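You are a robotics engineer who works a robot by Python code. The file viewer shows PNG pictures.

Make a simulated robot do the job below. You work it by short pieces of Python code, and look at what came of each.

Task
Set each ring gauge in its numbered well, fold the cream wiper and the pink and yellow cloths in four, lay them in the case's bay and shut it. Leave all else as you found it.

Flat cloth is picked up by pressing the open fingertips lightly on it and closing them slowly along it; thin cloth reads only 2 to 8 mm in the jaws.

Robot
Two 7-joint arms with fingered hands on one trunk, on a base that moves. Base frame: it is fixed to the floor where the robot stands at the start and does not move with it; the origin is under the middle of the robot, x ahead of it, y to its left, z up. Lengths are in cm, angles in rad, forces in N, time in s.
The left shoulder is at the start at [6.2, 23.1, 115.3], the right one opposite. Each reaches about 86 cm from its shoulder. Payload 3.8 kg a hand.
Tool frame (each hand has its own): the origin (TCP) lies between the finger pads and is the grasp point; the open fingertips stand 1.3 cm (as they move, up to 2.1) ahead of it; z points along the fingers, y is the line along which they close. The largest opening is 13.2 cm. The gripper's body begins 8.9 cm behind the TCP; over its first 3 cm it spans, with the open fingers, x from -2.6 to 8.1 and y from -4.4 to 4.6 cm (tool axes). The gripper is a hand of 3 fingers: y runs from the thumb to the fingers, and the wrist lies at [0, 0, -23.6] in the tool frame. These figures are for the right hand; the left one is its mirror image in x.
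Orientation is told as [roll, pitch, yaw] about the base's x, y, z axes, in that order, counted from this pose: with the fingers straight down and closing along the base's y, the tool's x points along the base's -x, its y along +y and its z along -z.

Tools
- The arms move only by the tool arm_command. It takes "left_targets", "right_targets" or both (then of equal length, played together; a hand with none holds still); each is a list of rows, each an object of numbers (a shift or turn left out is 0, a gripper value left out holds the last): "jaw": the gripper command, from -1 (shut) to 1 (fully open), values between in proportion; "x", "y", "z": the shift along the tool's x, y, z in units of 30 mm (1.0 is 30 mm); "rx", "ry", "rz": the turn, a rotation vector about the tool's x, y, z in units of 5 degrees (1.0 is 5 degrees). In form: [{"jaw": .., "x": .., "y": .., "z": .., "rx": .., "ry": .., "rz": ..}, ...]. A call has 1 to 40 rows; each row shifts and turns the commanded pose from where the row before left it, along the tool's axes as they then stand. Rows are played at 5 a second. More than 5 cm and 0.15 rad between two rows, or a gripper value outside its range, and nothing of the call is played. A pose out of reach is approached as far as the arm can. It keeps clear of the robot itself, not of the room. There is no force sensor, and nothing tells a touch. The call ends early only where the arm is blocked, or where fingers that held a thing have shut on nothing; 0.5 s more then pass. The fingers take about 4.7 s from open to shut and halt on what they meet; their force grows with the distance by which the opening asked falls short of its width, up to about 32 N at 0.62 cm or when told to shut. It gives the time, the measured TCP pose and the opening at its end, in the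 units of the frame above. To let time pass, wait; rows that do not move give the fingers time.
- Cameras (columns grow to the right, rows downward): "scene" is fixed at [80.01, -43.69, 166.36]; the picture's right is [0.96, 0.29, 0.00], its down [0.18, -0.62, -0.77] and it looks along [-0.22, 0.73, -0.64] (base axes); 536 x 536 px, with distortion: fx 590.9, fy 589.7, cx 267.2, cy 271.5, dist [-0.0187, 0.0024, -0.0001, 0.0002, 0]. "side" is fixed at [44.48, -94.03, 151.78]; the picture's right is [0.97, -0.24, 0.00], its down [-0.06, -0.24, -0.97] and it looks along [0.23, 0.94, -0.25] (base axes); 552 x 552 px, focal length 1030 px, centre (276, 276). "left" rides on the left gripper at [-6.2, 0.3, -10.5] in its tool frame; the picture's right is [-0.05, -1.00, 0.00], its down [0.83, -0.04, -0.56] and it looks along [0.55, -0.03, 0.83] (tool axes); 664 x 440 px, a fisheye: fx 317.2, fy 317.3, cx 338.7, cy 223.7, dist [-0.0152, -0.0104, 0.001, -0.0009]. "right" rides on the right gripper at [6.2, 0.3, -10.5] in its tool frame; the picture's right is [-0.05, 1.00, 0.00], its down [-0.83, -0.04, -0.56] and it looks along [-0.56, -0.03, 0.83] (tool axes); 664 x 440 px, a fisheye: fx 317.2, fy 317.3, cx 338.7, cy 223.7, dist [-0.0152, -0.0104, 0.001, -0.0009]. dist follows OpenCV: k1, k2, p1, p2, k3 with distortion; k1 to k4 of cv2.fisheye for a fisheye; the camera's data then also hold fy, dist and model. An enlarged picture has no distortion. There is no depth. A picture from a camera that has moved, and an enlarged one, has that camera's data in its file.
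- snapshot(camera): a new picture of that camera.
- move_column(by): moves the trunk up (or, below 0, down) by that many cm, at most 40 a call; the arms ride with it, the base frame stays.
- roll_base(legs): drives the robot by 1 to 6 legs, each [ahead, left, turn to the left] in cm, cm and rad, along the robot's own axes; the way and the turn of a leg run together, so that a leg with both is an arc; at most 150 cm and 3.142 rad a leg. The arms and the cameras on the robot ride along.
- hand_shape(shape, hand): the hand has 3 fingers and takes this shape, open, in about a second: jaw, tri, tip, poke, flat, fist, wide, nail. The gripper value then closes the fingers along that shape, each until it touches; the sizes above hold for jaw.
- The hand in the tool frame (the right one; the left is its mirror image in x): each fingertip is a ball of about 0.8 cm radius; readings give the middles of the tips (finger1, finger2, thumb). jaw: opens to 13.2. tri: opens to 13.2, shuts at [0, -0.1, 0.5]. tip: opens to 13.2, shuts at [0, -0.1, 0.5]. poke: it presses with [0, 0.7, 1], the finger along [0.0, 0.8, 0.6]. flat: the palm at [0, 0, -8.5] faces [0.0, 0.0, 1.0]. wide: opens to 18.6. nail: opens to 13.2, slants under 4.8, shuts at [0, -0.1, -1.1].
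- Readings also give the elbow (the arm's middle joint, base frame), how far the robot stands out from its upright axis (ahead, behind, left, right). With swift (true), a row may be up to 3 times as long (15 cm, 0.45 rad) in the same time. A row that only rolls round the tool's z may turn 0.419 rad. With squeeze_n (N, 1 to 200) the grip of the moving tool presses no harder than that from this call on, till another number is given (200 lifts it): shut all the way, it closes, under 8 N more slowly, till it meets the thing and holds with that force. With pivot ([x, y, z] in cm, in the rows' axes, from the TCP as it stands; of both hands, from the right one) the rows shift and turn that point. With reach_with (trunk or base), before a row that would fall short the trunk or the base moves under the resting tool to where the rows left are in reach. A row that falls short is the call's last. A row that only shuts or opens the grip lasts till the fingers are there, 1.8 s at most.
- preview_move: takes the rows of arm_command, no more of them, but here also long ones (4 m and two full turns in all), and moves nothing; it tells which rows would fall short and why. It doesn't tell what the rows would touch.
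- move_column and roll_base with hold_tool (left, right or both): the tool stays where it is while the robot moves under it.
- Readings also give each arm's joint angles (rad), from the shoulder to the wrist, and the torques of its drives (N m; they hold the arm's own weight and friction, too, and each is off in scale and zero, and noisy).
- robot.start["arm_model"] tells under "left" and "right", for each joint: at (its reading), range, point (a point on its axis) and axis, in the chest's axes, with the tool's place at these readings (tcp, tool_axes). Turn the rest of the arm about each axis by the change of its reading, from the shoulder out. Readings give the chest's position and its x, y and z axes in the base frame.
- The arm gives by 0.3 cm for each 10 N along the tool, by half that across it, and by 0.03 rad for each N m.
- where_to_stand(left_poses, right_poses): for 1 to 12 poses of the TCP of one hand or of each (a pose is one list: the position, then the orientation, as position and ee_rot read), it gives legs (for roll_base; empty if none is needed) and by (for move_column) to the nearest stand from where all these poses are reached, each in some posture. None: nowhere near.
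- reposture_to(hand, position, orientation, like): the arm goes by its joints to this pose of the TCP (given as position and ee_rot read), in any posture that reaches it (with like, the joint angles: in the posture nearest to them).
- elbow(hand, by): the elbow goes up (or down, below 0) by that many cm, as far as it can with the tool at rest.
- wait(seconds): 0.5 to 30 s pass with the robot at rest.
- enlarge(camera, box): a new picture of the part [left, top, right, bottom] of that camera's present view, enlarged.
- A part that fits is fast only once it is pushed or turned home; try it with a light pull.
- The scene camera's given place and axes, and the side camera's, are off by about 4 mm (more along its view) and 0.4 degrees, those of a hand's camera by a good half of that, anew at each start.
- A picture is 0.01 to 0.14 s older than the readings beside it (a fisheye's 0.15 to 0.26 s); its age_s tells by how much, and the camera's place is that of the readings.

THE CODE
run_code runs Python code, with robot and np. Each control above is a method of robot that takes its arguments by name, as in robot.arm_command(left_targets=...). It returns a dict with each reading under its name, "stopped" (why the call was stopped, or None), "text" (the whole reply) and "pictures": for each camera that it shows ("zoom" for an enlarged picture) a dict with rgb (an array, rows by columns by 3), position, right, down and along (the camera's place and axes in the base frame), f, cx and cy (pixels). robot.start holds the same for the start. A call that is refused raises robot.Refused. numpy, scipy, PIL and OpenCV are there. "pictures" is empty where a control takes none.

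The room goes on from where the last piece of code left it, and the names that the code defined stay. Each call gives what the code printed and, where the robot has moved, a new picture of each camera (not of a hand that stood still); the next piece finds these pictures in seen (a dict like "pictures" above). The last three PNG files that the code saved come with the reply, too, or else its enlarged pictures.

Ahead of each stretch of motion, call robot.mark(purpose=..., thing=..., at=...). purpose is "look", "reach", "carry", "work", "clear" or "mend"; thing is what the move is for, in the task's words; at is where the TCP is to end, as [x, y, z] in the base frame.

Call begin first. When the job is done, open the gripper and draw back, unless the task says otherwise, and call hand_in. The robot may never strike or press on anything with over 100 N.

Request:
begin()

```text
The code runs in /workdir/runs/start0.
time_s: 0.0
left_position: [30.63, 21.28, 126.05]
left_ee_rot: [0.009, 0.002, 0.003]
left_finger_gap: 13.17
left_shape: jaw
left_fingertips: [[-1.23, 7.4, 0.54], [1.22, 7.4, 0.58], [-0.03, -7.45, 0.43]]
left_joint angles: [2.793, 1.414, -1.477, 1.843, -0.689, 2.004, -0.367]
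left_joint torques: [5.3, -5.49, 4.08, -5.5, 0.02, -0.05, 0.01]
left_elbow: [19.41, 44.79, 135.4]
right_position: [44.05, -3.5, 98.74]
right_ee_rot: [-0.002, 0.0, -0.011]
right_finger_gap: 13.17
right_shape: jaw
right_fingertips: [[1.21, 7.41, 0.43], [-1.21, 7.46, 0.47], [-0.07, -7.44, 0.39]]
right_joint angles: [1.829, 0.745, -1.021, 1.806, 1.655, -1.808, -0.091]
right_joint torques: [13.1, 4.54, 5.51, -1.01, 0.18, -0.16, 0.05]
right_elbow: [38.19, -31.93, 115.11]
trunk travel left (down, up): [-42.4, 5.8]
robot x, y, heading: [0.13, 0.22, 0.0]
stands out: [48.0, 28.0, 52.0, 38.0]
chest position: [2.38, 0.01, 112.69]
chest axes: [[0.9384, 0.0, -0.3457], [0.0, 1.0, 0.0], [0.3457, 0.0, 0.9384]]
at 0 s; pictures: scene, right, left, side
```

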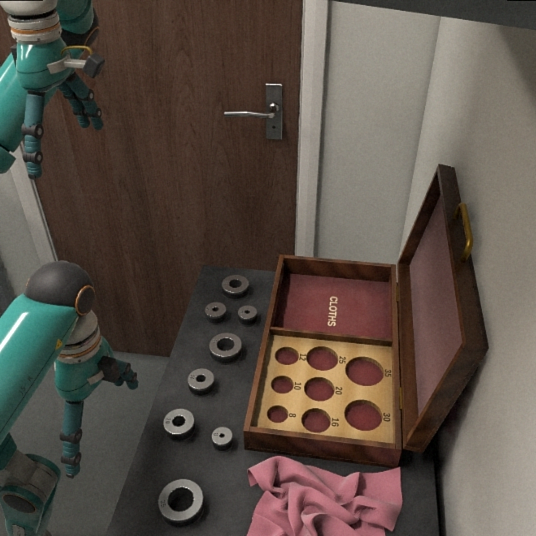

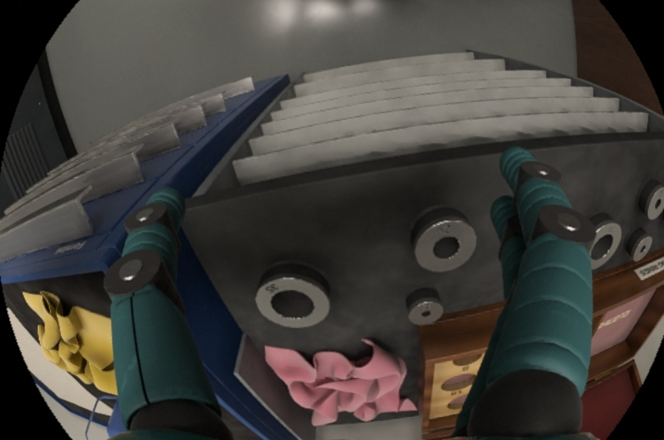

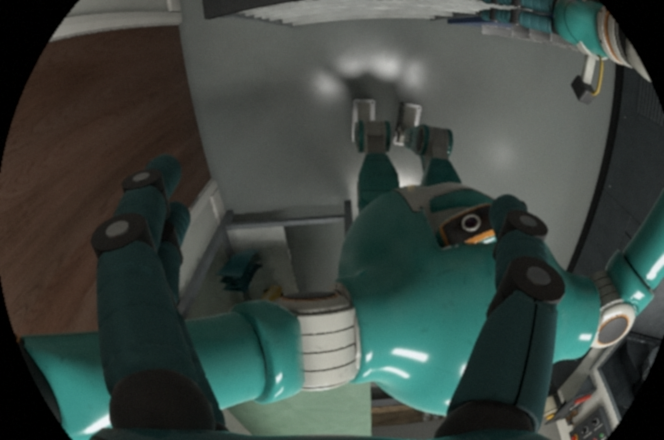

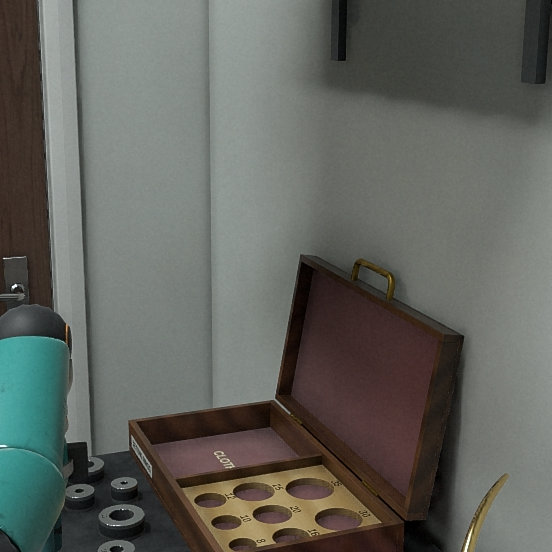

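```python
import numpy as np, cv2, json
from PIL import Image
S=robot.start
print(S.keys())
for k,v in S['pictures'].items():
    print(k,{a:(b if a!='rgb' else b.shape) for a,b in v.items()})
print(S['arm_model'])
def save(p,name):
    Image.fromarray(p['rgb'] if isinstance(p,dict) else p).save(name)
z=robot.enlarge(camera='scene',box=[140,250,320,430]); save(z['pictures']['zoom'],'a.png'); print({a:(b if a!='rgb' else b.shape) for a,b in z['pictures']['zoom'].items()})
z=robot.enlarge(camera='scene',box=[130,370,296,536]); save(z['pictures']['zoom'],'b.png')
z=robot.enlarge(camera='scene',box=[230,240,430,470]); save(z['pictures']['zoom'],'c.png')
```

```text
dict_keys(['stopped', 'text', 'time_s', 'left_position', 'left_ee_rot', 'left_finger_gap', 'left_shape', 'left_fingertips', 'left_joint angles', 'left_joint torques', 'left_elbow', 'right_position', 'right_ee_rot', 'right_finger_gap', 'right_shape', 'right_fingertips', 'right_joint angles', 'right_joint torques', 'right_elbow', 'trunk travel left (down, up)', 'robot x, y, heading', 'stands out', 'chest position', 'chest axes', 'pictures', 'arm_model'])
scene {'position': array([ 80.01, -43.69, 166.36]), 'right': array([0.9584, 0.2855, 0.    ]), 'down': array([ 0.1837, -0.6165, -0.7656]), 'along': array([-0.2186,  0.7338, -0.6433]), 'f': 590.9, 'cx': 267.2, 'cy': 271.5, 'fy': 589.7, 'dist': array([-0.0187,  0.0024, -0.0001,  0.0002,  0.    ]), 'model': 'radial', 'age_s': 0.016, 'rgb': (536, 536, 3)}
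right {'position': array([ 37.86,  -3.08, 109.18]), 'right': array([ 6.160e-02,  9.981e-01, -6.000e-04]), 'down': array([ 0.8303, -0.0508,  0.555 ]), 'along': array([ 0.5539, -0.0346, -0.8319]), 'f': 317.2, 'cx': 338.7, 'cy': 223.7, 'fy': 317.3, 'dist': array([-0.0152, -0.0104,  0.001 , -0.0009]), 'model': 'fisheye', 'age_s': 0.223, 'rgb': (440, 664, 3)}
left {'position': array([ 36.83,  21.61, 136.57]), 'right': array([ 0.0565, -0.9984, -0.0085]), 'down': array([-0.829 , -0.0517,  0.5568]), 'along': array([-0.5563, -0.0243, -0.8306]), 'f': 317.2, 'cx': 338.7, 'cy': 223.7, 'fy': 317.3, 'dist': array([-0.0152, -0.0104,  0.001 , -0.0009]), 'model': 'fisheye', 'age_s': 0.187, 'rgb': (440, 664, 3)}
side {'position': array([ 44.48, -94.03, 151.78]), 'right': array([ 0.9719, -0.2353,  0.    ]), 'down': array([-0.0592, -0.2446, -0.9678]), 'along': array([ 0.2277,  0.9406, -0.2517]), 'f': 1030.0, 'cx': 276.0, 'cy': 276.0, 'age_s': 0.048, 'rgb': (552, 552, 3)}
{'left': {'at': [2.79322, 1.41407, -1.4762, 1.84272, -0.68853, 2.00311, -0.36739], 'range': [[-1.15192, 2.96706], [-0.40143, 2.56563], [-2.56563, 2.56563], [0.03491, 2.51327], [-2.86234, 2.86234], [-2.00713, 2.00713], [-3.00197, 3.00197]], 'point': [[2.0, 17.39, 0.0], [2.7, 23.12, 3.78], [4.15, 30.23, 10.18], [8.19, 44.81, 27.18], [10.39, 38.28, 34.38], [13.78, 21.08, 44.5], [15.67, 21.13, 39.34]], 'axis': [[0.0, -0.9553, -0.2955], [-0.94, -0.1009, 0.326], [-0.1505, -0.735, -0.6612], [0.9647, 0.0371, -0.2608], [-0.1678, 0.8496, -0.5], [0.8739, 0.3629, 0.3234], [-0.3439, -0.0084, 0.939]], 'slides': [False, False, False, False, False, False, False], 'tcp': [21.91, 21.28, 22.31], 'tool_axes': [[-0.939, -0.004, -0.344], [-0.0067, 1.0, 0.0066], [0.3439, 0.0084, -0.939]]}, 'right': {'at': [1.82945, 0.74508, -1.02032, 1.80694, 1.6544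, -1.80903, -0.09111], 'range': [[-1.15192, 2.96706], [-0.40143, 2.56563], [-2.56563, 2.56563], [0.03491, 2.51327], [-2.86234, 2.86234], [-2.00713, 2.00713], [-3.00197, 3.00197]], 'point': [[2.0, -17.39, 0.0], [3.97, -23.53, 2.45], [12.41, -26.85, 5.81], [32.76, -31.9, 14.68], [35.52, -23.05, 18.35], [35.74, -3.48, 23.5], [37.64, -3.48, 18.34]], 'axis': [[0.0, -0.9553, 0.2955], [0.2558, -0.2857, -0.9236], [0.8725, -0.3431, 0.3478], [-0.4358, -0.2246, 0.8716], [0.0107, 0.967, 0.2546], [0.9332, -0.1011, 0.3447], [0.3464, -0.0009, -0.9381]], 'slides': [False, False, False, False, False, False, False], 'tcp': [43.92, -3.5, 1.33], 'tool_axes': [[-0.938, 0.0101, -0.3464], [0.0098, 1.0, 0.0026], [0.3464, -0.0009, -0.9381]]}}
{'position': array([ 80.01, -43.69, 166.36]), 'right': array([0.9584, 0.2855, 0.    ]), 'down': array([ 0.1837, -0.6165, -0.7656]), 'along': array([-0.2186,  0.7338, -0.6433]), 'f': 1751.5, 'cx': 378.5, 'cy': 63.9, 'age_s': 0.016, 'rgb': (536, 536, 3)}
at 0 s; pictures: a.png, b.png, c.png
```

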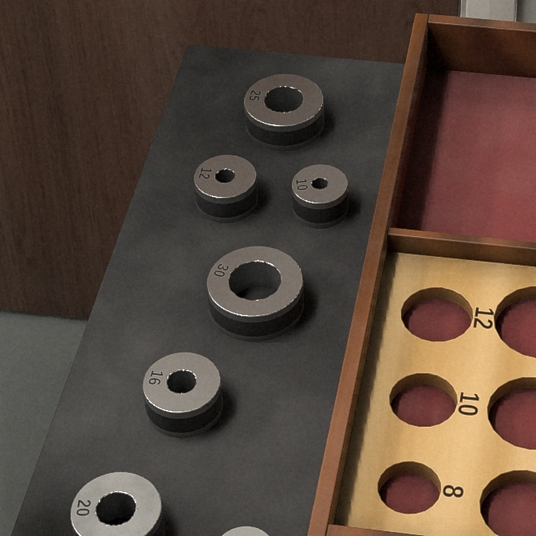

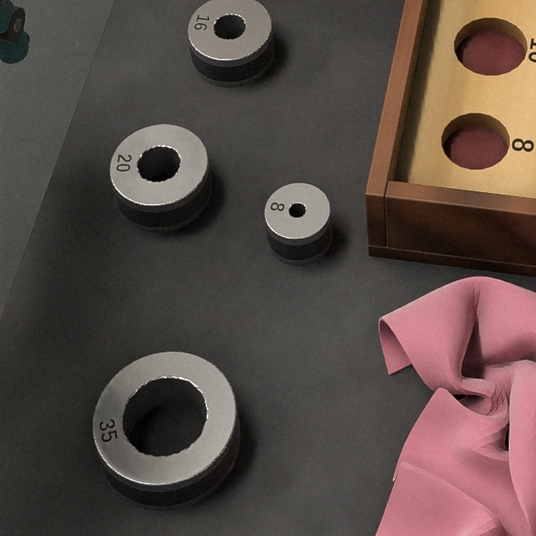

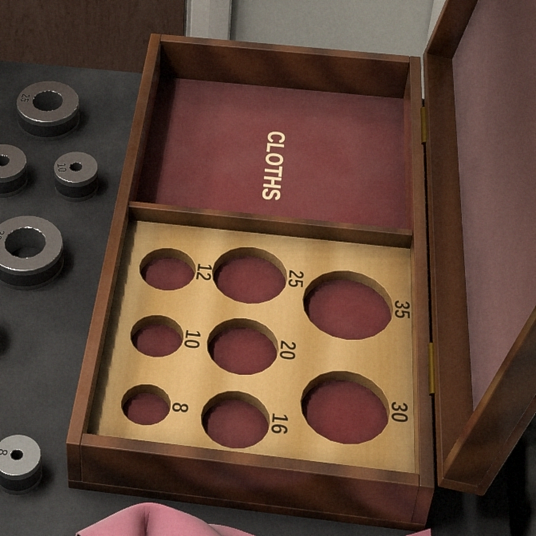

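```python
z=robot.enlarge(camera='right',box=[0,200,240,440]); save(z['pictures']['zoom'],'a.png'); print({a:(b if a!='rgb' else b.shape) for a,b in z['pictures']['zoom'].items()})
z=robot.enlarge(camera='right',box=[220,200,480,440]); save(z['pictures']['zoom'],'b.png')
z=robot.enlarge(camera='side',box=[50,240,552,552]); save(z['pictures']['zoom'],'c.png')
```

```text
{'position': array([ 37.86,  -3.08, 109.18]), 'right': array([ 6.160e-02,  9.981e-01, -6.000e-04]), 'down': array([ 0.8303, -0.0508,  0.555 ]), 'along': array([ 0.5539, -0.0346, -0.8319]), 'f': 290.6, 'cx': 623.1, 'cy': 40.6, 'age_s': 0.223, 'rgb': (664, 664, 3)}
at 0 s; pictures: a.png, b.png, c.png
```

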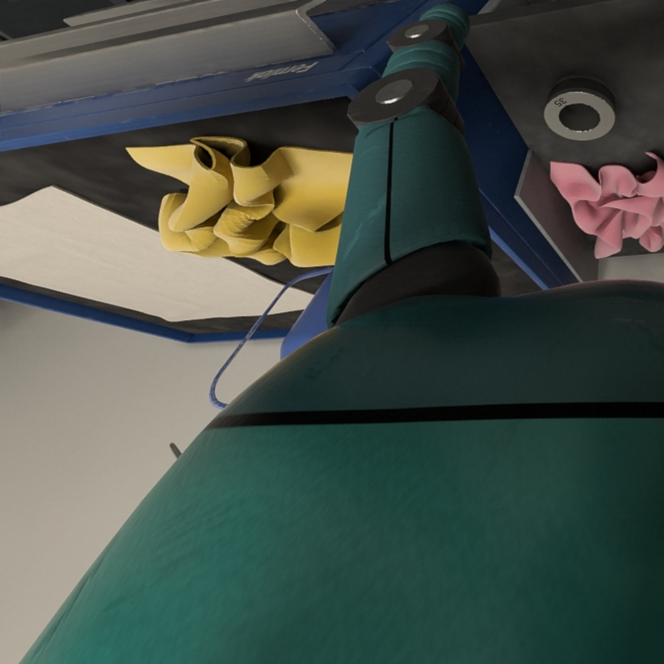

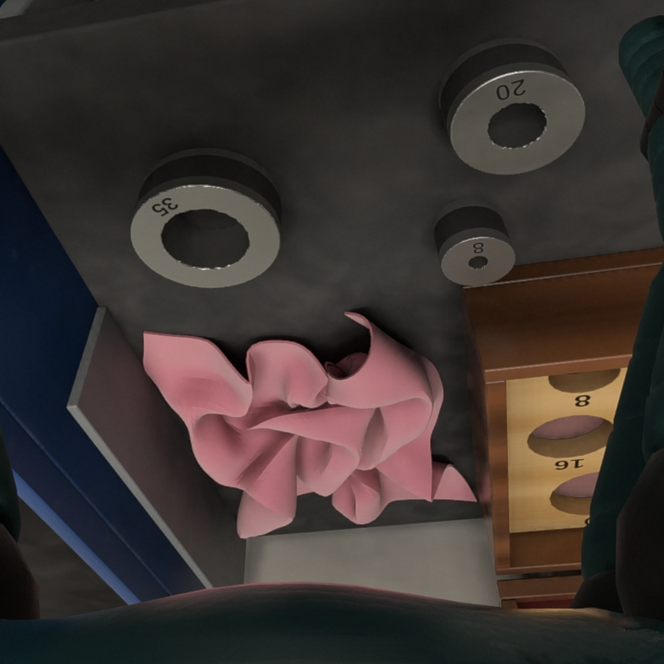

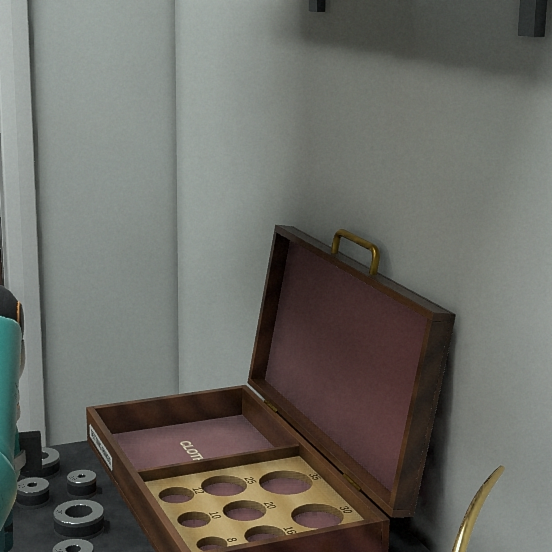

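```python
from scipy.spatial.transform import Rotation as Rot
def ray(p,u,v):
    fy=p.get('fy',p['f'])
    m=p.get('model',None)
    K=np.array([[p['f'],0,p['cx']],[0,fy,p['cy']],[0,0,1.]])
    if m=='fisheye':
        x=(u-p['cx'])/p['f']; y=(v-p['cy'])/fy
        rd=np.hypot(x,y); th=rd; k=p['dist']
        for _ in range(30):
            th=rd/(1+k[0]*th**2+k[1]*th**4+k[2]*th**6+k[3]*th**8)
        s=np.sin(th)/max(rd,1e-9); d=np.array([x*s,y*s,np.cos(th)])
    elif m=='radial':
        q=cv2.undistortPoints(np.array([[[u,v]]],float),K,np.array(p['dist']))[0,0]; d=np.array([q[0],q[1],1])
    else:
        d=np.array([(u-p['cx'])/p['f'],(v-p['cy'])/fy,1])
    w=d[0]*np.array(p['right'])+d[1]*np.array(p['down'])+d[2]*np.array(p['along'])
    return np.array(p['position'],float),w/np.linalg.norm(w)
def proj(p,P):
    P=np.atleast_2d(np.array(P,float))-np.array(p['position'])
    c=np.stack([P@p['right'],P@p['down'],P@p['along']],1)
    fy=p.get('fy',p['f']); m=p.get('model',None)
    if m=='fisheye':
        r=np.hypot(c[:,0],c[:,1]); th=np.arctan2(r,c[:,2]); k=p['dist']
        td=th*(1+k[0]*th**2+k[1]*th**4+k[2]*th**6+k[3]*th**8)
        x=c[:,0]/np.maximum(r,1e-9)*td; y=c[:,1]/np.maximum(r,1e-9)*td
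    else:
        x=c[:,0]/c[:,2]; y=c[:,1]/c[:,2]
        if m=='radial':
            k=p['dist']; r2=x*x+y*y; g=1+k[0]*r2+k[1]*r2**2+k[4]*r2**3
            x,y=x*g+2*k[2]*x*y+k[3]*(r2+2*x*x), y*g+k[2]*(r2+2*y*y)+2*k[3]*x*y
    return np.stack([p['f']*x+p['cx'],fy*y+p['cy']],1)
def onz(p,u,v,z):
    o,d=ray(p,u,v); return o+d*(z-o[2])/d[2]
def tri(*obs):
    A=np.zeros((3,3)); b=np.zeros(3); rs=[]
    for p,u,v in obs:
        o,d=ray(p,u,v); M=np.eye(3)-np.outer(d,d); A+=M; b+=M@o; rs.append((o,M))
    P=np.linalg.solve(A,b)
    return P,[round(float(np.linalg.norm(M@(P-o))),2) for o,M in rs]
def zoom(cam,box,name=None):
    p=robot.enlarge(camera=cam,box=list(map(int,box)))['pictures']['zoom']
    if name: save(p,name)
    return p
np.set_printoptions(precision=2,suppress=True,linewidth=160)
zA=zoom('scene',[140,250,320,430]); zB=zoom('scene',[130,370,296,536]); zC=zoom('scene',[230,240,430,470])
zR=zoom('right',[220,200,480,440]); zY=zoom('right',[0,200,240,440])
print('35',tri((zB,165,417),(zR,205,237)))
print('20',tri((zB,159,163),(zR,517,124)))
print('8',tri((zB,297,210),(zR,478,262)))
zS=zoom('side',[50,400,230,552],'a.png')
zS2=zoom('side',[170,380,440,552],'b.png')
zR2=zoom('right',[560,150,664,300],'c.png')
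```

```text
35 (array([57.14, -7.96, 91.87]), [0.15, 0.15])
20 (array([51.92,  3.89, 91.85]), [0.01, 0.01])
8 (array([59.08,  3.18, 92.03]), [0.02, 0.02])
at 0 s; pictures: a.png, b.png, c.png
```

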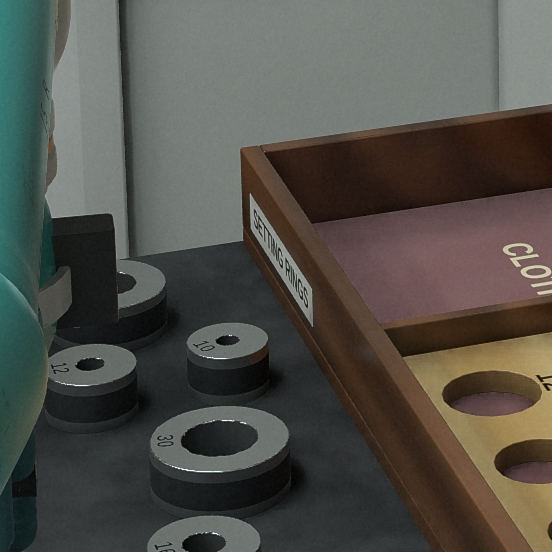

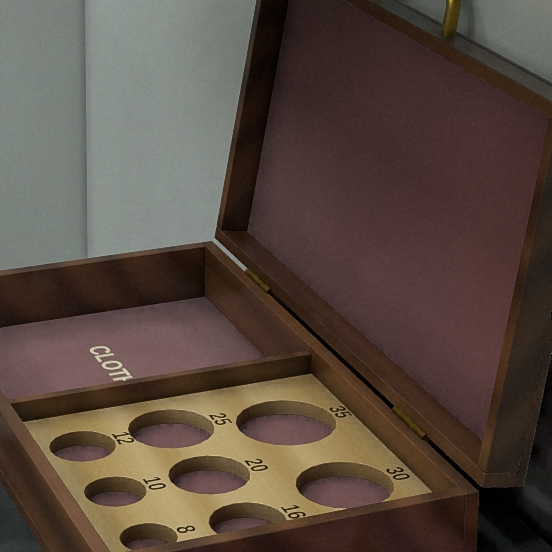

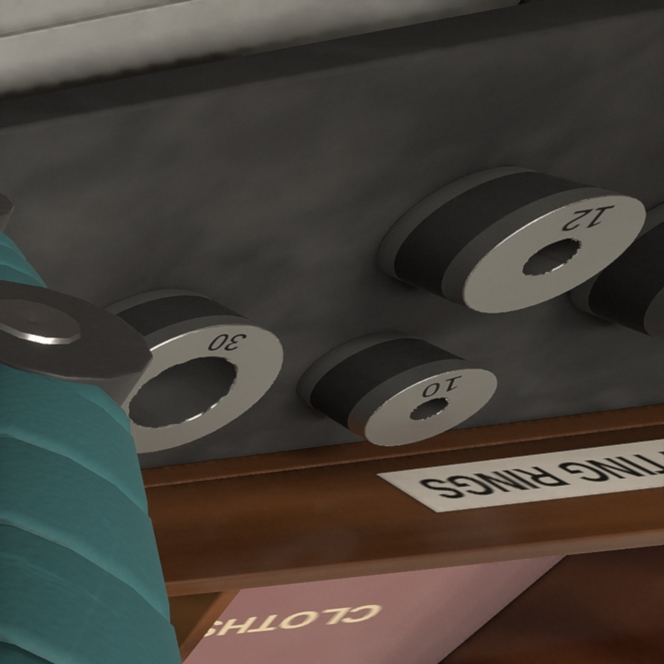

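```python
print('12',tri((zA,225,176),(zR2,552,257)),tri((zA,225,176),(zS,90,364),(zR2,552,257)))
print('10',tri((zA,319,183),(zR2,429,408)),tri((zA,319,183),(zS,227,340),(zR2,429,408)))
print('30',tri((zA,255,280),(zR2,183,392)),tri((zA,255,280),(zS,219,438),(zR2,183,392)))
print('25',onz(zA,283,100,91.9),' 16',onz(zA,181,381,91.9))
# case corners
print('far-left top outer',tri((zC,151,34),(zS,241,148)))
print('near-left top outer',tri((zC,66,444),(zR,484,371)))
print('near-left bottom',tri((zC,68,488),(zR,464,287)))
print('far right top',tri((zC,421,57),(zS2,213,241)))
print('near right top',tri((zC,433,486),(zS2,478,491)))
for n,a,b in [('35',(347,305),(286,422)),('30',(344,406),(344,485)),('25',(249,275),(171,428)),('20',(242,346),(209,474)),('12',(167,269),(83,445)),('10',(157,335),(115,491))]:
    print(n,tri((zC,*a),(zS2,*b)))
print('16',tri((zC,236,419),(zR,570,437)))
z1=zoom('scene',[255,335,345,425],'a.png')
z2=zoom('scene',[315,345,405,445],'b.png')
z3=zoom('scene',[380,150,536,470],'c.png')
```

```text
12 (array([48.72, 28.23, 92.18]), [0.17, 0.17]) (array([48.6 , 28.18, 92.31]), [0.3, 0.27, 0.06])
10 (array([54.49, 29.19, 92.2 ]), [0.1, 0.1]) (array([54.35, 29.14, 92.31]), [0.24, 0.27, 0.04])
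30 (array([53.4 , 20.7 , 92.03]), [0.12, 0.12]) (array([53.24, 20.63, 92.21]), [0.3, 0.3, 0.03])
25 [49.84 36.02 91.9 ]  16 [52.07 12.49 91.9 ]
far-left top outer (array([56.41, 43.67, 94.89]), [0.22, 0.22])
near-left top outer (array([62.5 ,  3.07, 94.77]), [0.02, 0.02])
near-left bottom (array([62.61,  3.04, 90.44]), [0.21, 0.21])
far right top (array([78.58, 47.44, 94.55]), [0.16, 0.16])
near right top (array([84.28,  6.89, 94.49]), [0.26, 0.26])
35 (array([76.94, 20.84, 92.86]), [0.26, 0.26])
30 (array([78.14, 12.47, 92.74]), [0.27, 0.27])
25 (array([69.81, 21.55, 92.93]), [0.27, 0.27])
20 (array([70.72, 15.23, 92.92]), [0.29, 0.29])
12 (array([64.11, 20.32, 93.06]), [0.27, 0.27])
10 (array([64.97, 14.52, 92.9 ]), [0.29, 0.29])
16 (array([71.91,  8.99, 93.03]), [0.07, 0.07])
at 0 s; pictures: a.png, b.png, c.png
```

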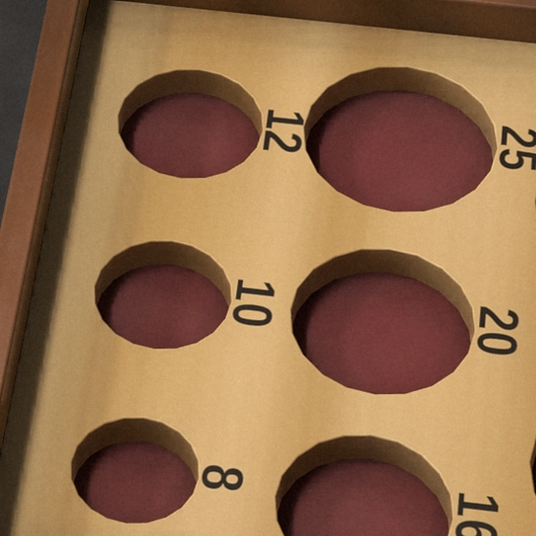

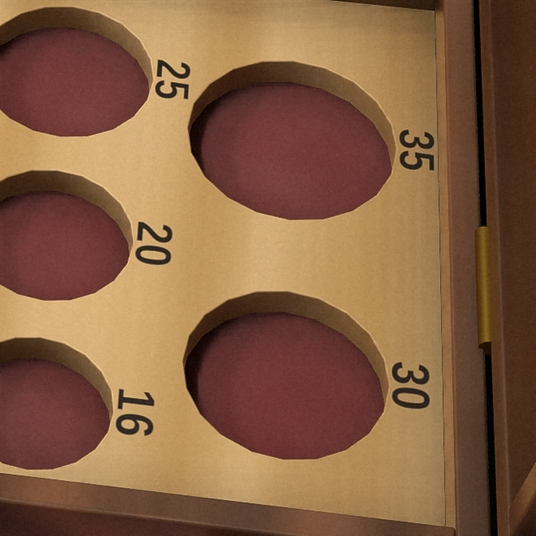

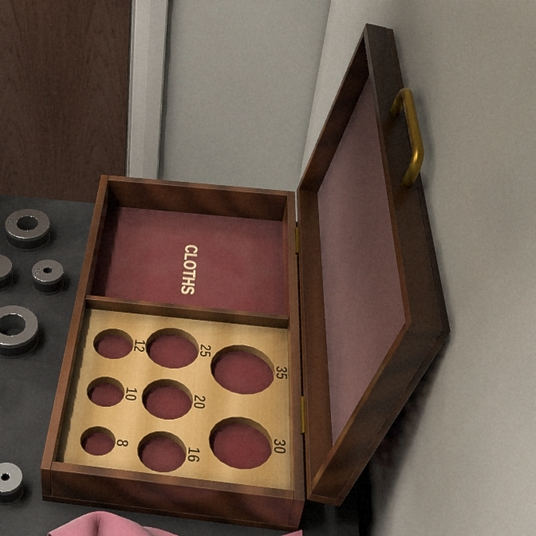

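```python
from scipy.ndimage import map_coordinates, gaussian_filter
from scipy.optimize import least_squares
def zoom_at(cam,base,P,half_cm,name=None):
    uv=proj(base,P)[0]
    dist=np.linalg.norm(np.array(P)-base['position'])
    h=max(half_cm/dist*base['f'],20)
    H,W=base['rgb'].shape[:2]
    box=[max(0,uv[0]-h),max(0,uv[1]-h),min(W,uv[0]+h),min(H,uv[1]+h)]
    return zoom(cam,box,name)
def edge_pts(p,c,r,z,sign=0,win=0.35,angs=None,chan=None):
    g=p['rgb'].astype(float)
    g=g.mean(2) if chan is None else g@np.array(chan)
    g=gaussian_filter(g,0.8)
    if angs is None: angs=np.linspace(0,2*np.pi,72,endpoint=False)
    rs=np.linspace(r-win,r+win,57); out=[]
    for a in angs:
        P=np.stack([c[0]+rs*np.cos(a),c[1]+rs*np.sin(a),np.full_like(rs,z)],1)
        uv=proj(p,P)
        if uv.min()<1 or uv[:,0].max()>g.shape[1]-2 or uv[:,1].max()>g.shape[0]-2: continue
        s=map_coordinates(g,[uv[:,1],uv[:,0]],order=1); d=np.gradient(s)
        d=np.abs(d) if sign==0 else d*sign
        i=int(np.argmax(d[2:-2]))+2
        out.append((P[i,0],P[i,1],d[i]))
    return np.array(out)
def fit_circle(p,c,r,z,sign=0,win=0.35,angs=None,chan=None,fixr=False):
    c=np.array(c[:2],float)
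    for w in (win,win*0.6,0.12):
        E=edge_pts(p,c,r,z,sign,w,angs,chan)
        f=lambda q:(np.hypot(E[:,0]-q[0],E[:,1]-q[1])-(r if fixr else q[2]))
        s=least_squares(f,[c[0],c[1],r],loss='cauchy',f_scale=0.03)
        c=s.x[:2]; r=r if fixr else s.x[2]
    res=f(s.x)
    return c,r,float(np.mean(np.abs(res)<0.05))
def draw_circle(img,p,c,r,z,col=(0,255,0)):
    a=np.linspace(0,2*np.pi,48)
    uv=proj(p,np.stack([c[0]+r*np.cos(a),c[1]+r*np.sin(a),np.full_like(a,z)],1))
    for q in uv: cv2.circle(img,(int(round(q[0])),int(round(q[1]))),1,col,-1)
SC=S['pictures']['scene']; SD=S['pictures']['side']
ring0={25:(zA,283,100,2.3),12:(zA,225,176,1.75),10:(zA,319,183,1.6),30:(zA,255,280,2.6),16:(zA,181,381,2.0),20:(zB,159,163,2.3),8:(zB,297,210,1.55),35:(zB,165,417,3.1)}
rings={}
tiles=[]
for n,(p,u,v,r) in ring0.items():
    P=onz(p,u,v,92.1); q=zoom_at('scene',SC,P,4.2)
    cb,rb,ib=fit_circle(q,P,n/20,92.1,sign=1,win=0.25)
    c,r,i=fit_circle(q,cb,r,92.1,sign=-1,win=0.35)
    print(n,'bore',cb,round(rb*2,2),ib,'outer',c,round(2*r,2),i)
    rings[n]=dict(c=c,r=r)
    im=q['rgb'].copy(); draw_circle(im,q,c,r,92.1); draw_circle(im,q,cb,rb,92.1); tiles.append(cv2.resize(im,(300,300)))
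save(np.vstack([np.hstack(tiles[:4]),np.hstack(tiles[4:])]),'a.png')
well0={35:(347,305,3.2),30:(344,406,3.1),25:(249,275,2.55),20:(242,346,2.4),16:(236,419,2.2),12:(167,269,1.95),10:(157,335,1.8),8:(146,405,1.65)}
wells={}; tiles=[]
for n,(u,v,r) in well0.items():
    P=onz(zC,u,v,92.9); q=zoom_at('scene',SC,P,4.5)
    c,r,i=fit_circle(q,P,r,92.9,sign=1,win=0.3)
    print(n,'well',c,round(2*r,2),i)
    wells[n]=dict(c=c,r=r)
    im=q['rgb'].copy(); draw_circle(im,q,c,r,92.9); tiles.append(cv2.resize(im,(300,300)))
save(np.vstack([np.hstack(tiles[:4]),np.hstack(tiles[4:])]),'b.png')
```

```text
25 bore [49.92 35.87] 2.5 1.0 outer [49.93 35.86] 5.08 1.0
12 bore [48.8  28.11] 1.19 0.9861111111111112 outer [48.8  28.11] 3.79 1.0
10 bore [54.57 29.12] 0.99 1.0 outer [54.57 29.12] 3.4 1.0
30 bore [53.49 20.45] 3.02 1.0 outer [53.48 20.44] 5.47 1.0
16 bore [52.19 12.29] 1.61 0.9861111111111112 outer [52.19 12.29] 4.17 1.0
20 bore [52.02  3.69] 2.02 0.9861111111111112 outer [52.02  3.67] 4.53 1.0
8 bore [59.11  3.14] 0.8 1.0 outer [59.11  3.14] 2.98 1.0
35 bore [57.24 -7.89] 3.51 1.0 outer [57.21 -7.9 ] 5.89 0.9166666666666666
35 well [77.18 20.68] 6.21 1.0
30 well [78.43 12.12] 5.71 1.0
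25 well [70.07 21.4 ] 5.31 1.0
20 well [70.99 15.05] 4.8 1.0
16 well [71.86  9.14] 4.41 1.0
12 well [64.35 20.26] 4.01 1.0
10 well [65.22 14.24] 3.61 1.0
8 well [66.05  8.61] 3.21 1.0
at 0 s; pictures: a.png, b.png
```

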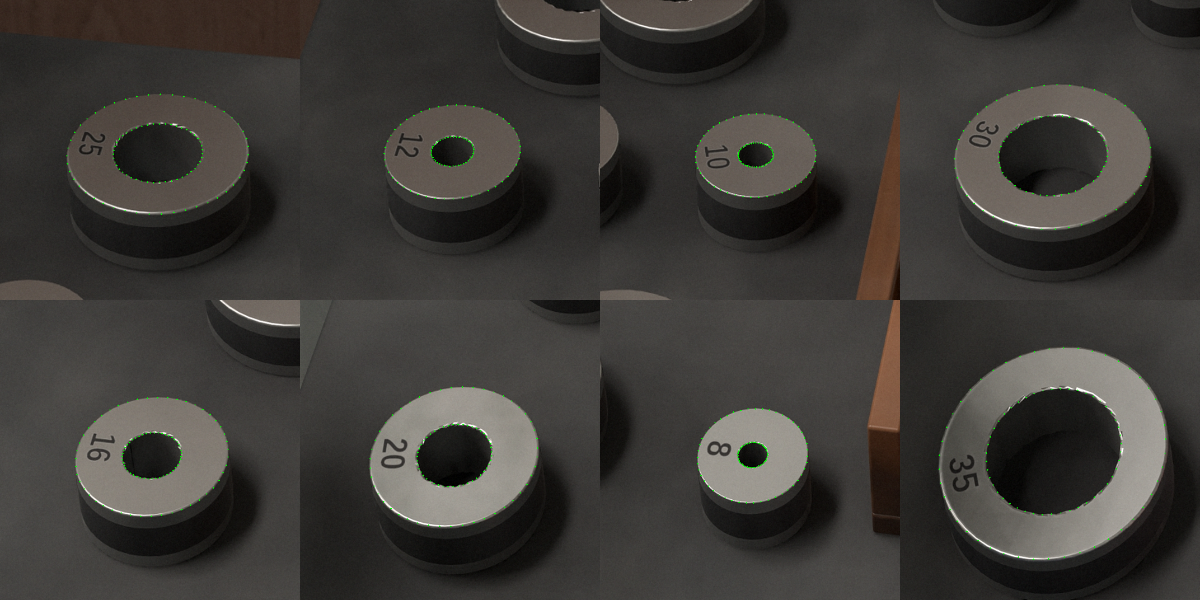

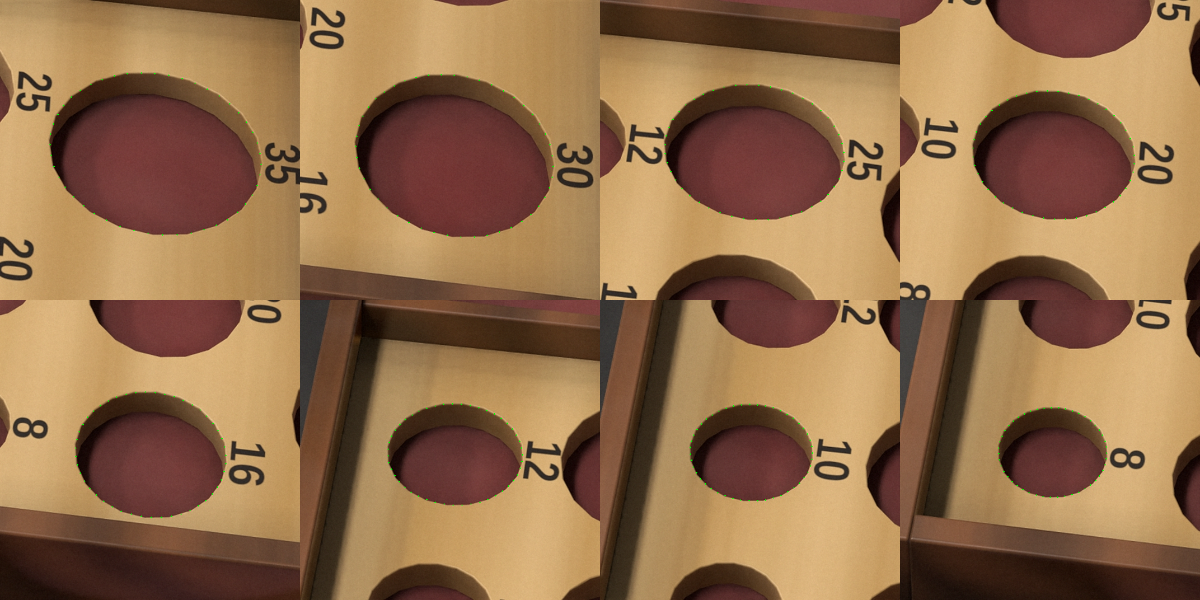

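```python
OD={8:3.0,10:3.4,12:3.8,16:4.2,20:4.55,25:5.1,30:5.5,35:6.0}
def corr(p,x):
    q=dict(p); R=Rot.from_rotvec(x[3:6]).as_matrix()
    q['position']=np.array(p['position'])+x[:3]
    for k in ('right','down','along'): q[k]=R@np.array(p[k])
    return q
def backz(p,uv,z):
    # undistorted (zoom) pictures only
    d=((uv[:,0:1]-p['cx'])/p['f'])*np.array(p['right'])+((uv[:,1:2]-p['cy'])/p['f'])*np.array(p['down'])+np.array(p['along'])
    return np.array(p['position'])+d*((z-p['position'][2])/d[:,2:3])
def obs_circle(q,c,r,z,sign,win=0.35,angs=None,fixr=False,chan=None):
    c2,r2,i=fit_circle(q,c,r,z,sign=sign,win=win,angs=angs,fixr=fixr,chan=chan)
    E=edge_pts(q,c2,r2,z,sign,0.1,angs,chan)
    k=np.abs(np.hypot(E[:,0]-c2[0],E[:,1]-c2[1])-r2)<0.05
    uv=proj(q,np.c_[E[k,:2],np.full(k.sum(),z)])
    return uv,c2,r2,i
OBS=[]
for n in rings:
    q=zoom_at('scene',SC,[*rings[n]['c'],92.1],4.2)
    uv,c,r,i=obs_circle(q,rings[n]['c'],rings[n]['r'],92.1,-1,0.2); OBS.append(('scene',q,'R',n,uv))
    uv,c,r,i=obs_circle(q,rings[n]['c'],n/20,92.1,1,0.2); OBS.append(('scene',q,'B',n,uv))
for n in wells:
    q=zoom_at('scene',SC,[*wells[n]['c'],92.9],4.5)
    uv,c,r,i=obs_circle(q,wells[n]['c'],wells[n]['r'],92.9,1,0.2); OBS.append(('scene',q,'W',n,uv))
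tiles=[]
def add(cam,q,kind,n,u,v):
    z=92.9 if kind=='W' else 92.1
    r=wells[n]['r'] if kind=='W' else (rings[n]['r'] if kind=='R' else n/20)
    P=onz(q,u,v,z)
    uv,c,r2,i=obs_circle(q,P,r,z,-1 if kind=='R' else 1,0.25)
    print(cam,kind,n,c,round(2*r2,2),round(i,2))
    OBS.append((cam,q,kind,n,uv))
    return uv
for q,cam,L in [(zS,'side',[('R',12,90,364),('R',10,227,340),('R',30,219,438),('B',30,219,438)]),
  (zS2,'side',[('W',35,286,422),('W',30,344,485),('W',25,171,428),('W',20,209,474),('W',12,83,445),('W',10,115,491)]),
  (zR,'right',[('R',35,205,237),('B',35,205,237),('R',20,517,124),('B',20,517,124),('R',8,478,262),('W',16,570,437)]),
  (zR2,'right',[('R',12,552,257),('R',10,429,408),('B',30,183,392)])]:
    im=q['rgb'].copy()
    for k,n,u,v in L:
        for t in add(cam,q,k,n,u,v): cv2.circle(im,(int(round(t[0])),int(round(t[1]))),1,(0,255,0),-1)
    tiles.append(cv2.resize(im,(552,552)))
save(np.vstack([np.hstack(tiles[:2]),np.hstack(tiles[2:])]),'a.png')
NS=[8,10,12,16,20,25,30,35]
def unpack(x):
    cams={'scene':x[0:6],'side':x[6:12],'right':x[12:18]}
    return cams,x[18],x[19],x[20:36].reshape(8,2),x[36:52].reshape(8,2),x[52:60],x[60:68]
def resid(x):
    cams,zr,zw,rc,wc,rr,wr=unpack(x); out=[]
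    for cam,q,k,n,uv in OBS:
        j=NS.index(n); P=backz(corr(q,cams[cam]),uv,zw if k=='W' else zr)
        c=wc[j] if k=='W' else rc[j]; r={'W':wr[j],'R':rr[j],'B':n/20}[k]
        out.append((np.hypot(P[:,0]-c[0],P[:,1]-c[1])-r)/0.06)
    for cam,s in (('scene',1),('side',1),('right',0.8)):
        out.append(cams[cam][:3]/(0.35*s)); out.append(cams[cam][3:]/(0.005*s))
    return np.concatenate(out)
x0=np.r_[np.zeros(18),92.1,92.9,np.ravel([rings[n]['c'] for n in NS]),np.ravel([wells[n]['c'] for n in NS]),[rings[n]['r'] for n in NS],[wells[n]['r'] for n in NS]]
sol=least_squares(resid,x0,x_scale='jac')
cams,ZR,ZW,rc,wc,rr,wr=unpack(sol.x)
print('rms',np.sqrt(np.mean(sol.fun**2))*0.06)
for k,v in cams.items(): print(k,v[:3],np.degrees(v[3:]))
print(ZR,ZW); 
for j,n in enumerate(NS): print(n,rc[j],round(2*rr[j],2),wc[j],round(2*wr[j],2))
```

```text
side R 12 [48.38 28.98] 3.83 0.79
side R 10 [54.16 29.9 ] 3.42 0.96
side R 30 [53.01 21.2 ] 5.51 0.78
side B 30 [53.03 21.22] 3.01 0.83
side W 35 [76.75 21.13] 6.17 0.83
side W 30 [77.93 12.56] 5.67 0.74
side W 25 [69.65 21.99] 5.28 0.78
side W 20 [70.55 15.61] 4.78 0.85
side W 12 [63.95 20.96] 3.99 0.93
side W 10 [64.79 14.92] 3.61 0.9
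right R 35 [56.92 -8.02] 6.04 0.99
right B 35 [56.93 -8.04] 3.53 0.92
right R 20 [51.75  3.76] 4.65 1.0
right B 20 [51.77  3.76] 2.01 0.99
right R 8 [58.96  3.12] 3.06 0.88
right W 16 [72.09  9.02] 4.43 0.75
right R 12 [48.76 28.64] 3.89 0.96
right R 10 [54.63 29.56] 3.47 0.99
right B 30 [53.41 20.76] 3.04 0.89
rms 0.01837529128400944
scene [-0.22  0.23  0.05] [-0.17  0.27 -0.27]
side [-0.02 -0.37  0.25] [-0.13 -0.26 -0.01]
right [ 0.15  0.09 -0.19] [-0.07 -0.21  0.21]
92.24707641007713 93.14068278064624
8 [58.8   3.17] 2.99 [65.78  8.51] 3.2
10 [54.41 29.08] 3.4 [64.99 14.11] 3.59
12 [48.64 28.12] 3.8 [64.15 20.1 ] 3.98
16 [51.93 12.34] 4.16 [71.58  8.98] 4.38
20 [51.71  3.76] 4.55 [70.75 14.85] 4.78
25 [49.81 35.82] 5.07 [69.85 21.17] 5.27
30 [53.27 20.45] 5.47 [78.14 11.88] 5.67
35 [56.86 -7.82] 5.92 [76.94 20.39] 6.16
at 0 s; pictures: a.png
```

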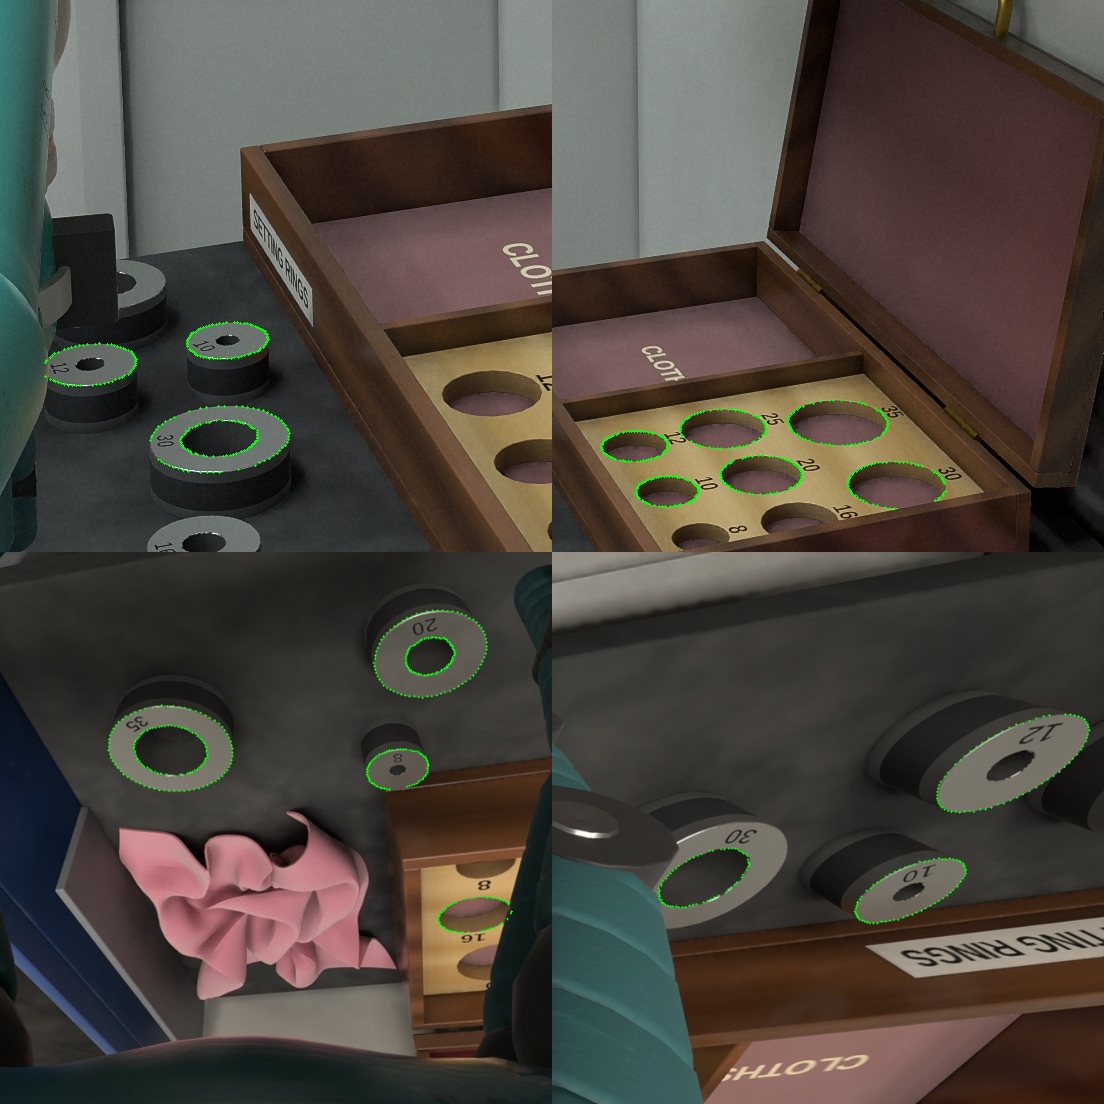

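```python
RC={n:rc[j].copy() for j,n in enumerate(NS)}; WC={n:wc[j].copy() for j,n in enumerate(NS)}
CX={k:v.copy() for k,v in cams.items()}
SCc=corr(SC,CX['scene']); SDc=corr(SD,CX['side'])
def zc(cam,P,half,name=None):
    base={'scene':SCc,'side':SDc}[cam]
    return corr(zoom_at(cam,base,P,half,name),CX[cam])
def scan_z(q,c,r,zs,angs,chan=None):
    g=q['rgb'].astype(float); g=g.mean(2) if chan is None else g@np.array(chan)
    out=[]
    for z in zs:
        uv=proj(q,np.c_[c[0]+r*np.cos(angs),c[1]+r*np.sin(angs),np.full(len(angs),z)])
        out.append(map_coordinates(g,[uv[:,1],uv[:,0]],order=1).mean())
    return np.array(out)
for n in (30,16,20):
    q=zc('scene',[*RC[n],91.2],4); a0=np.arctan2(*(q['position'][:2]-RC[n])[::-1])
    zs=np.arange(89.6,92.6,0.05); s=scan_z(q,RC[n],OD[n]/2,zs,a0+np.linspace(-.6,.6,30)); d=np.gradient(s)
    print(n,[(round(zs[i],2),round(d[i],1)) for i in range(1,len(d)-1) if abs(d[i])>1 and abs(d[i])>=abs(d[i-1]) and abs(d[i])>=abs(d[i+1])])
for n in (35,20,10):
    q=zc('scene',[*WC[n],92.6],4); a0=np.arctan2(*(WC[n]-q['position'][:2])[::-1])
    zs=np.arange(91,93.5,0.05); s=scan_z(q,WC[n],OD[n]/2+.1,zs,a0+np.linspace(-.6,.6,30),chan=[0,1,-1]); d=np.gradient(s)
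    print(n,[(round(zs[i],2),round(d[i],1)) for i in range(1,len(d)-1) if abs(d[i])>1 and abs(d[i])>=abs(d[i-1]) and abs(d[i])>=abs(d[i+1])])
zCc=corr(zC,CX['scene']); zSc=corr(zS,CX['side']); zS2c=corr(zS2,CX['side']); zRc=corr(zR,CX['right']); zYc=corr(zY,CX['right'])
print('far-left top outer',tri((zCc,151,34),(zSc,241,148)))
print('near-left top outer',tri((zCc,66,444),(zRc,484,371)))
print('near-left bottom',tri((zCc,68,488),(zRc,464,287)))
print('far right top',tri((zCc,421,57),(zS2c,213,241)))
print('near right top',tri((zCc,433,486),(zS2c,478,491)))
print('bay floor far right',tri((zCc,405,98),(zS2c,205,297)))
print('bay floor far left',tri((zCc,175,78),(zSc,314,223)))
print('divider right top',tri((zCc,412,237),(zS2c,311,353)))
for nm,(u,v) in dict(tabFL=(202,265),tabfront=(107,535),tabback=(440,535),tabback2=(437,440)).items(): print(nm,onz(SCc,u,v,90.25))
RP=corr(S['pictures']['right'],CX['right'])
for nm,(u,v) in dict(frontR=(186,207),front=(420,160),front2=(640,140),backR=(315,424),backR2=(240,335)).items(): print(nm,onz(RP,u,v,90.25))
z3c=corr(z3,CX['scene'])
print('lid top far inner',tri((z3c,366,24),(SDc,301,255)), 'lid top near inner',tri((z3c,410,322),(SDc,445,338)),'near outer',tri((z3c,450,335),(SDc,464,336)))
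h1=zoom('side',[330,240,410,320],'a.png'); h2=zoom('scene',[430,190,510,270],'b.png'); h3=zoom('scene',[20,300,200,490],'c.png')
```

```text
30 [(np.float64(90.05), np.float64(-7.8)), (np.float64(90.15), np.float64(4.5)), (np.float64(90.55), np.float64(-10.9)), (np.float64(91.75), np.float64(11.2)), (np.float64(92.25), np.float64(56.4))]
16 [(np.float64(89.7), np.float64(-2.0)), (np.float64(90.0), np.float64(-5.9)), (np.float64(90.1), np.float64(3.1)), (np.float64(90.55), np.float64(-12.2)), (np.float64(91.75), np.float64(12.5)), (np.float64(92.25), np.float64(66.2)), (np.float64(92.35), np.float64(-25.3))]
20 [(np.float64(89.8), np.float64(-2.0)), (np.float64(89.95), np.float64(-3.0)), (np.float64(90.05), np.float64(5.6)), (np.float64(90.5), np.float64(-6.8)), (np.float64(91.7), np.float64(8.4)), (np.float64(92.25), np.float64(56.8)), (np.float64(92.35), np.float64(-23.1))]
35 [(np.float64(92.15), np.float64(7.6)), (np.float64(93.1), np.float64(9.6))]
20 [(np.float64(92.2), np.float64(7.7)), (np.float64(93.15), np.float64(11.1))]
10 [(np.float64(92.15), np.float64(7.1)), (np.float64(93.1), np.float64(11.6))]
far-left top outer (array([56.52, 43.36, 94.96]), [0.0, 0.0])
near-left top outer (array([62.21,  3.1 , 94.92]), [0.04, 0.04])
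near-left bottom (array([62.31,  3.04, 90.68]), [0.25, 0.25])
far right top (array([78.61, 46.59, 94.88]), [0.03, 0.03])
near right top (array([84.18,  6.29, 94.91]), [0.06, 0.06])
bay floor far right (array([77.89, 46.  , 90.76]), [0.01, 0.01])
bay floor far left (array([59.35, 41.51, 91.94]), [0.34, 0.34])
divider right top (array([80.37, 26.51, 94.66]), [0.04, 0.04])
tabFL [40.71 41.49 90.25]
tabfront [ 48.9  -14.27  90.25]
tabback [90.84 -2.11 90.25]
tabback2 [89.41 12.56 90.25]
frontR [ 48.43 -15.08  90.25]
front [45.92  1.8  90.25]
front2 [43.11 23.72 90.25]
backR [ 90.46 -10.01  90.25]
backR2 [ 63.92 -14.79  90.25]
lid top far inner (array([ 82.6 ,  46.94, 117.  ]), [0.05, 0.05]) lid top near inner (array([ 88.37,   7.11, 116.6 ]), [0.19, 0.19]) near outer (array([ 90.79,   6.82, 116.63]), [0.09, 0.09])
at 0 s; pictures: a.png, b.png, c.png
```

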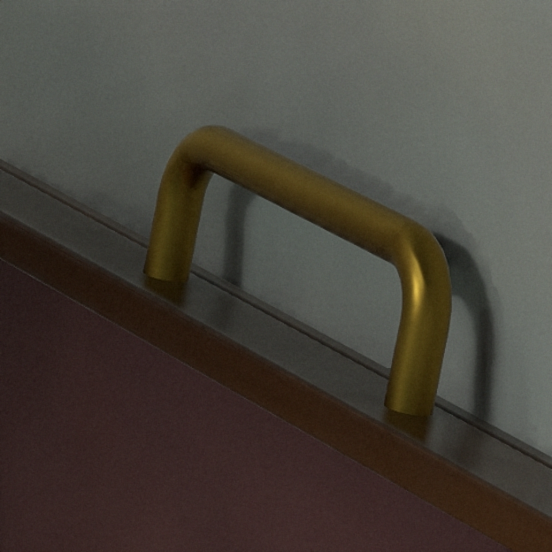

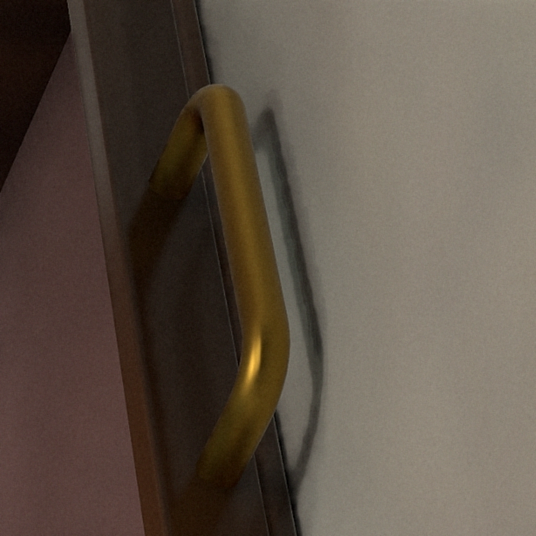

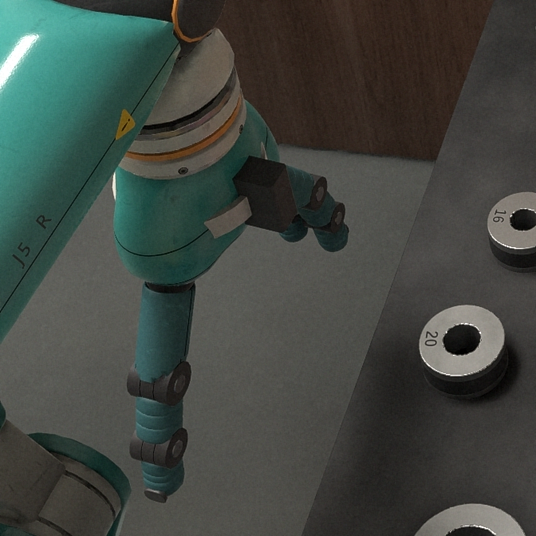

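```python
ZT=90.05; ZWF=92.14
TH=np.radians(8.0); EU=np.array([np.cos(TH),np.sin(TH)]); EV=np.array([-np.sin(TH),np.cos(TH)]); C0=np.array([62.21,3.1])
def uv_(P): P=np.array(P)[...,:2]-C0; return np.stack([P@EU,P@EV],-1)
def xy_(u,v): return C0+u*EU+v*EV
for n in NS: print(n,'ring',uv_(RC[n]),'well',uv_(WC[n]))
LP=S['pictures']['left']
for nm,(u,v) in dict(toe1=(364,100),toe2=(411,104),heel=(364,150),cabbase=(205,18),cab2=(350,25),door=(190,70),door2=(215,180),rwall=(610,130),rwall2=(595,230)).items(): print(nm,onz(LP,u,v,0))
print('door',onz(SCc,150,355,0),onz(SCc,60,340,0))
for nm,(u,v) in dict(a=(300,73),b=(470,52),c=(288,75),d=(575,70)).items(): print(nm,onz(RP,u,v,0))
R0=[[*RC[n],92.5,0,0,TH] for n in (35,20,8,16)]+[[*WC[n],95,0,0,TH] for n in (35,8)]+[[*WC[n],95,0,0,TH+1.57] for n in (20,16)]
L0=[[*RC[n],92.5,0,0,TH] for n in (25,12,10,30)]+[[*WC[n],95,0,0,TH] for n in (30,12,10)]+[[*WC[n],95,0,0,TH+1.57] for n in (25,)]
print(robot.where_to_stand(left_poses=L0,right_poses=R0)['text'])
print(robot.where_to_stand(right_poses=R0+[[*WC[30],95,0,0,TH],[*RC[25],92.5,0,0,TH],[*WC[25],95,0,0,TH+1.57]])['text'])
l1=zoom('left',[260,60,520,320],'a.png'); l2=zoom('right',[0,40,330,300],'b.png'); l3=zoom('scene',[0,0,140,190],'c.png')
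```

```text
8 ring [-3.36  0.54] well [4.29 4.86]
10 ring [-4.11 26.81] well [ 4.29 10.52]
12 ring [-9.95 26.66] well [ 4.29 16.56]
16 ring [-8.89 10.59] well [10.1   4.52]
20 ring [-10.31   2.12] well [10.1  10.45]
25 ring [-7.72 34.13] well [10.08 16.83]
30 ring [-6.44 18.42] well [17.    6.48]
35 ring [ -6.82 -10.06] well [16.99 15.07]
toe1 [ 9.92 10.37  0.  ]
toe2 [ 10.19 -10.37   0.  ]
heel [-13.49   8.37   0.  ]
cabbase [47.99 80.96  0.  ]
cab2 [42.59 18.52  0.  ]
door [24.24 89.04  0.  ]
door2 [-32.03  81.4    0.  ]
rwall [  20.72 -136.31    0.  ]
rwall2 [ -48.84 -159.85    0.  ]
door [-5.13 86.99  0.  ] [-41.89  84.37   0.  ]
a [ 49.58 -16.84   0.  ]
b [42.15 42.21  0.  ]
c [ 49.85 -20.98   0.  ]
d [41.84 92.37 -0.  ]
legs: None
by: None
legs: [[15.0, 15.0, 0.0], [0.0, 0.0, 0.524]]
by: -10.0
at 0 s; pictures: scene, side, a.png, b.png, c.png
```

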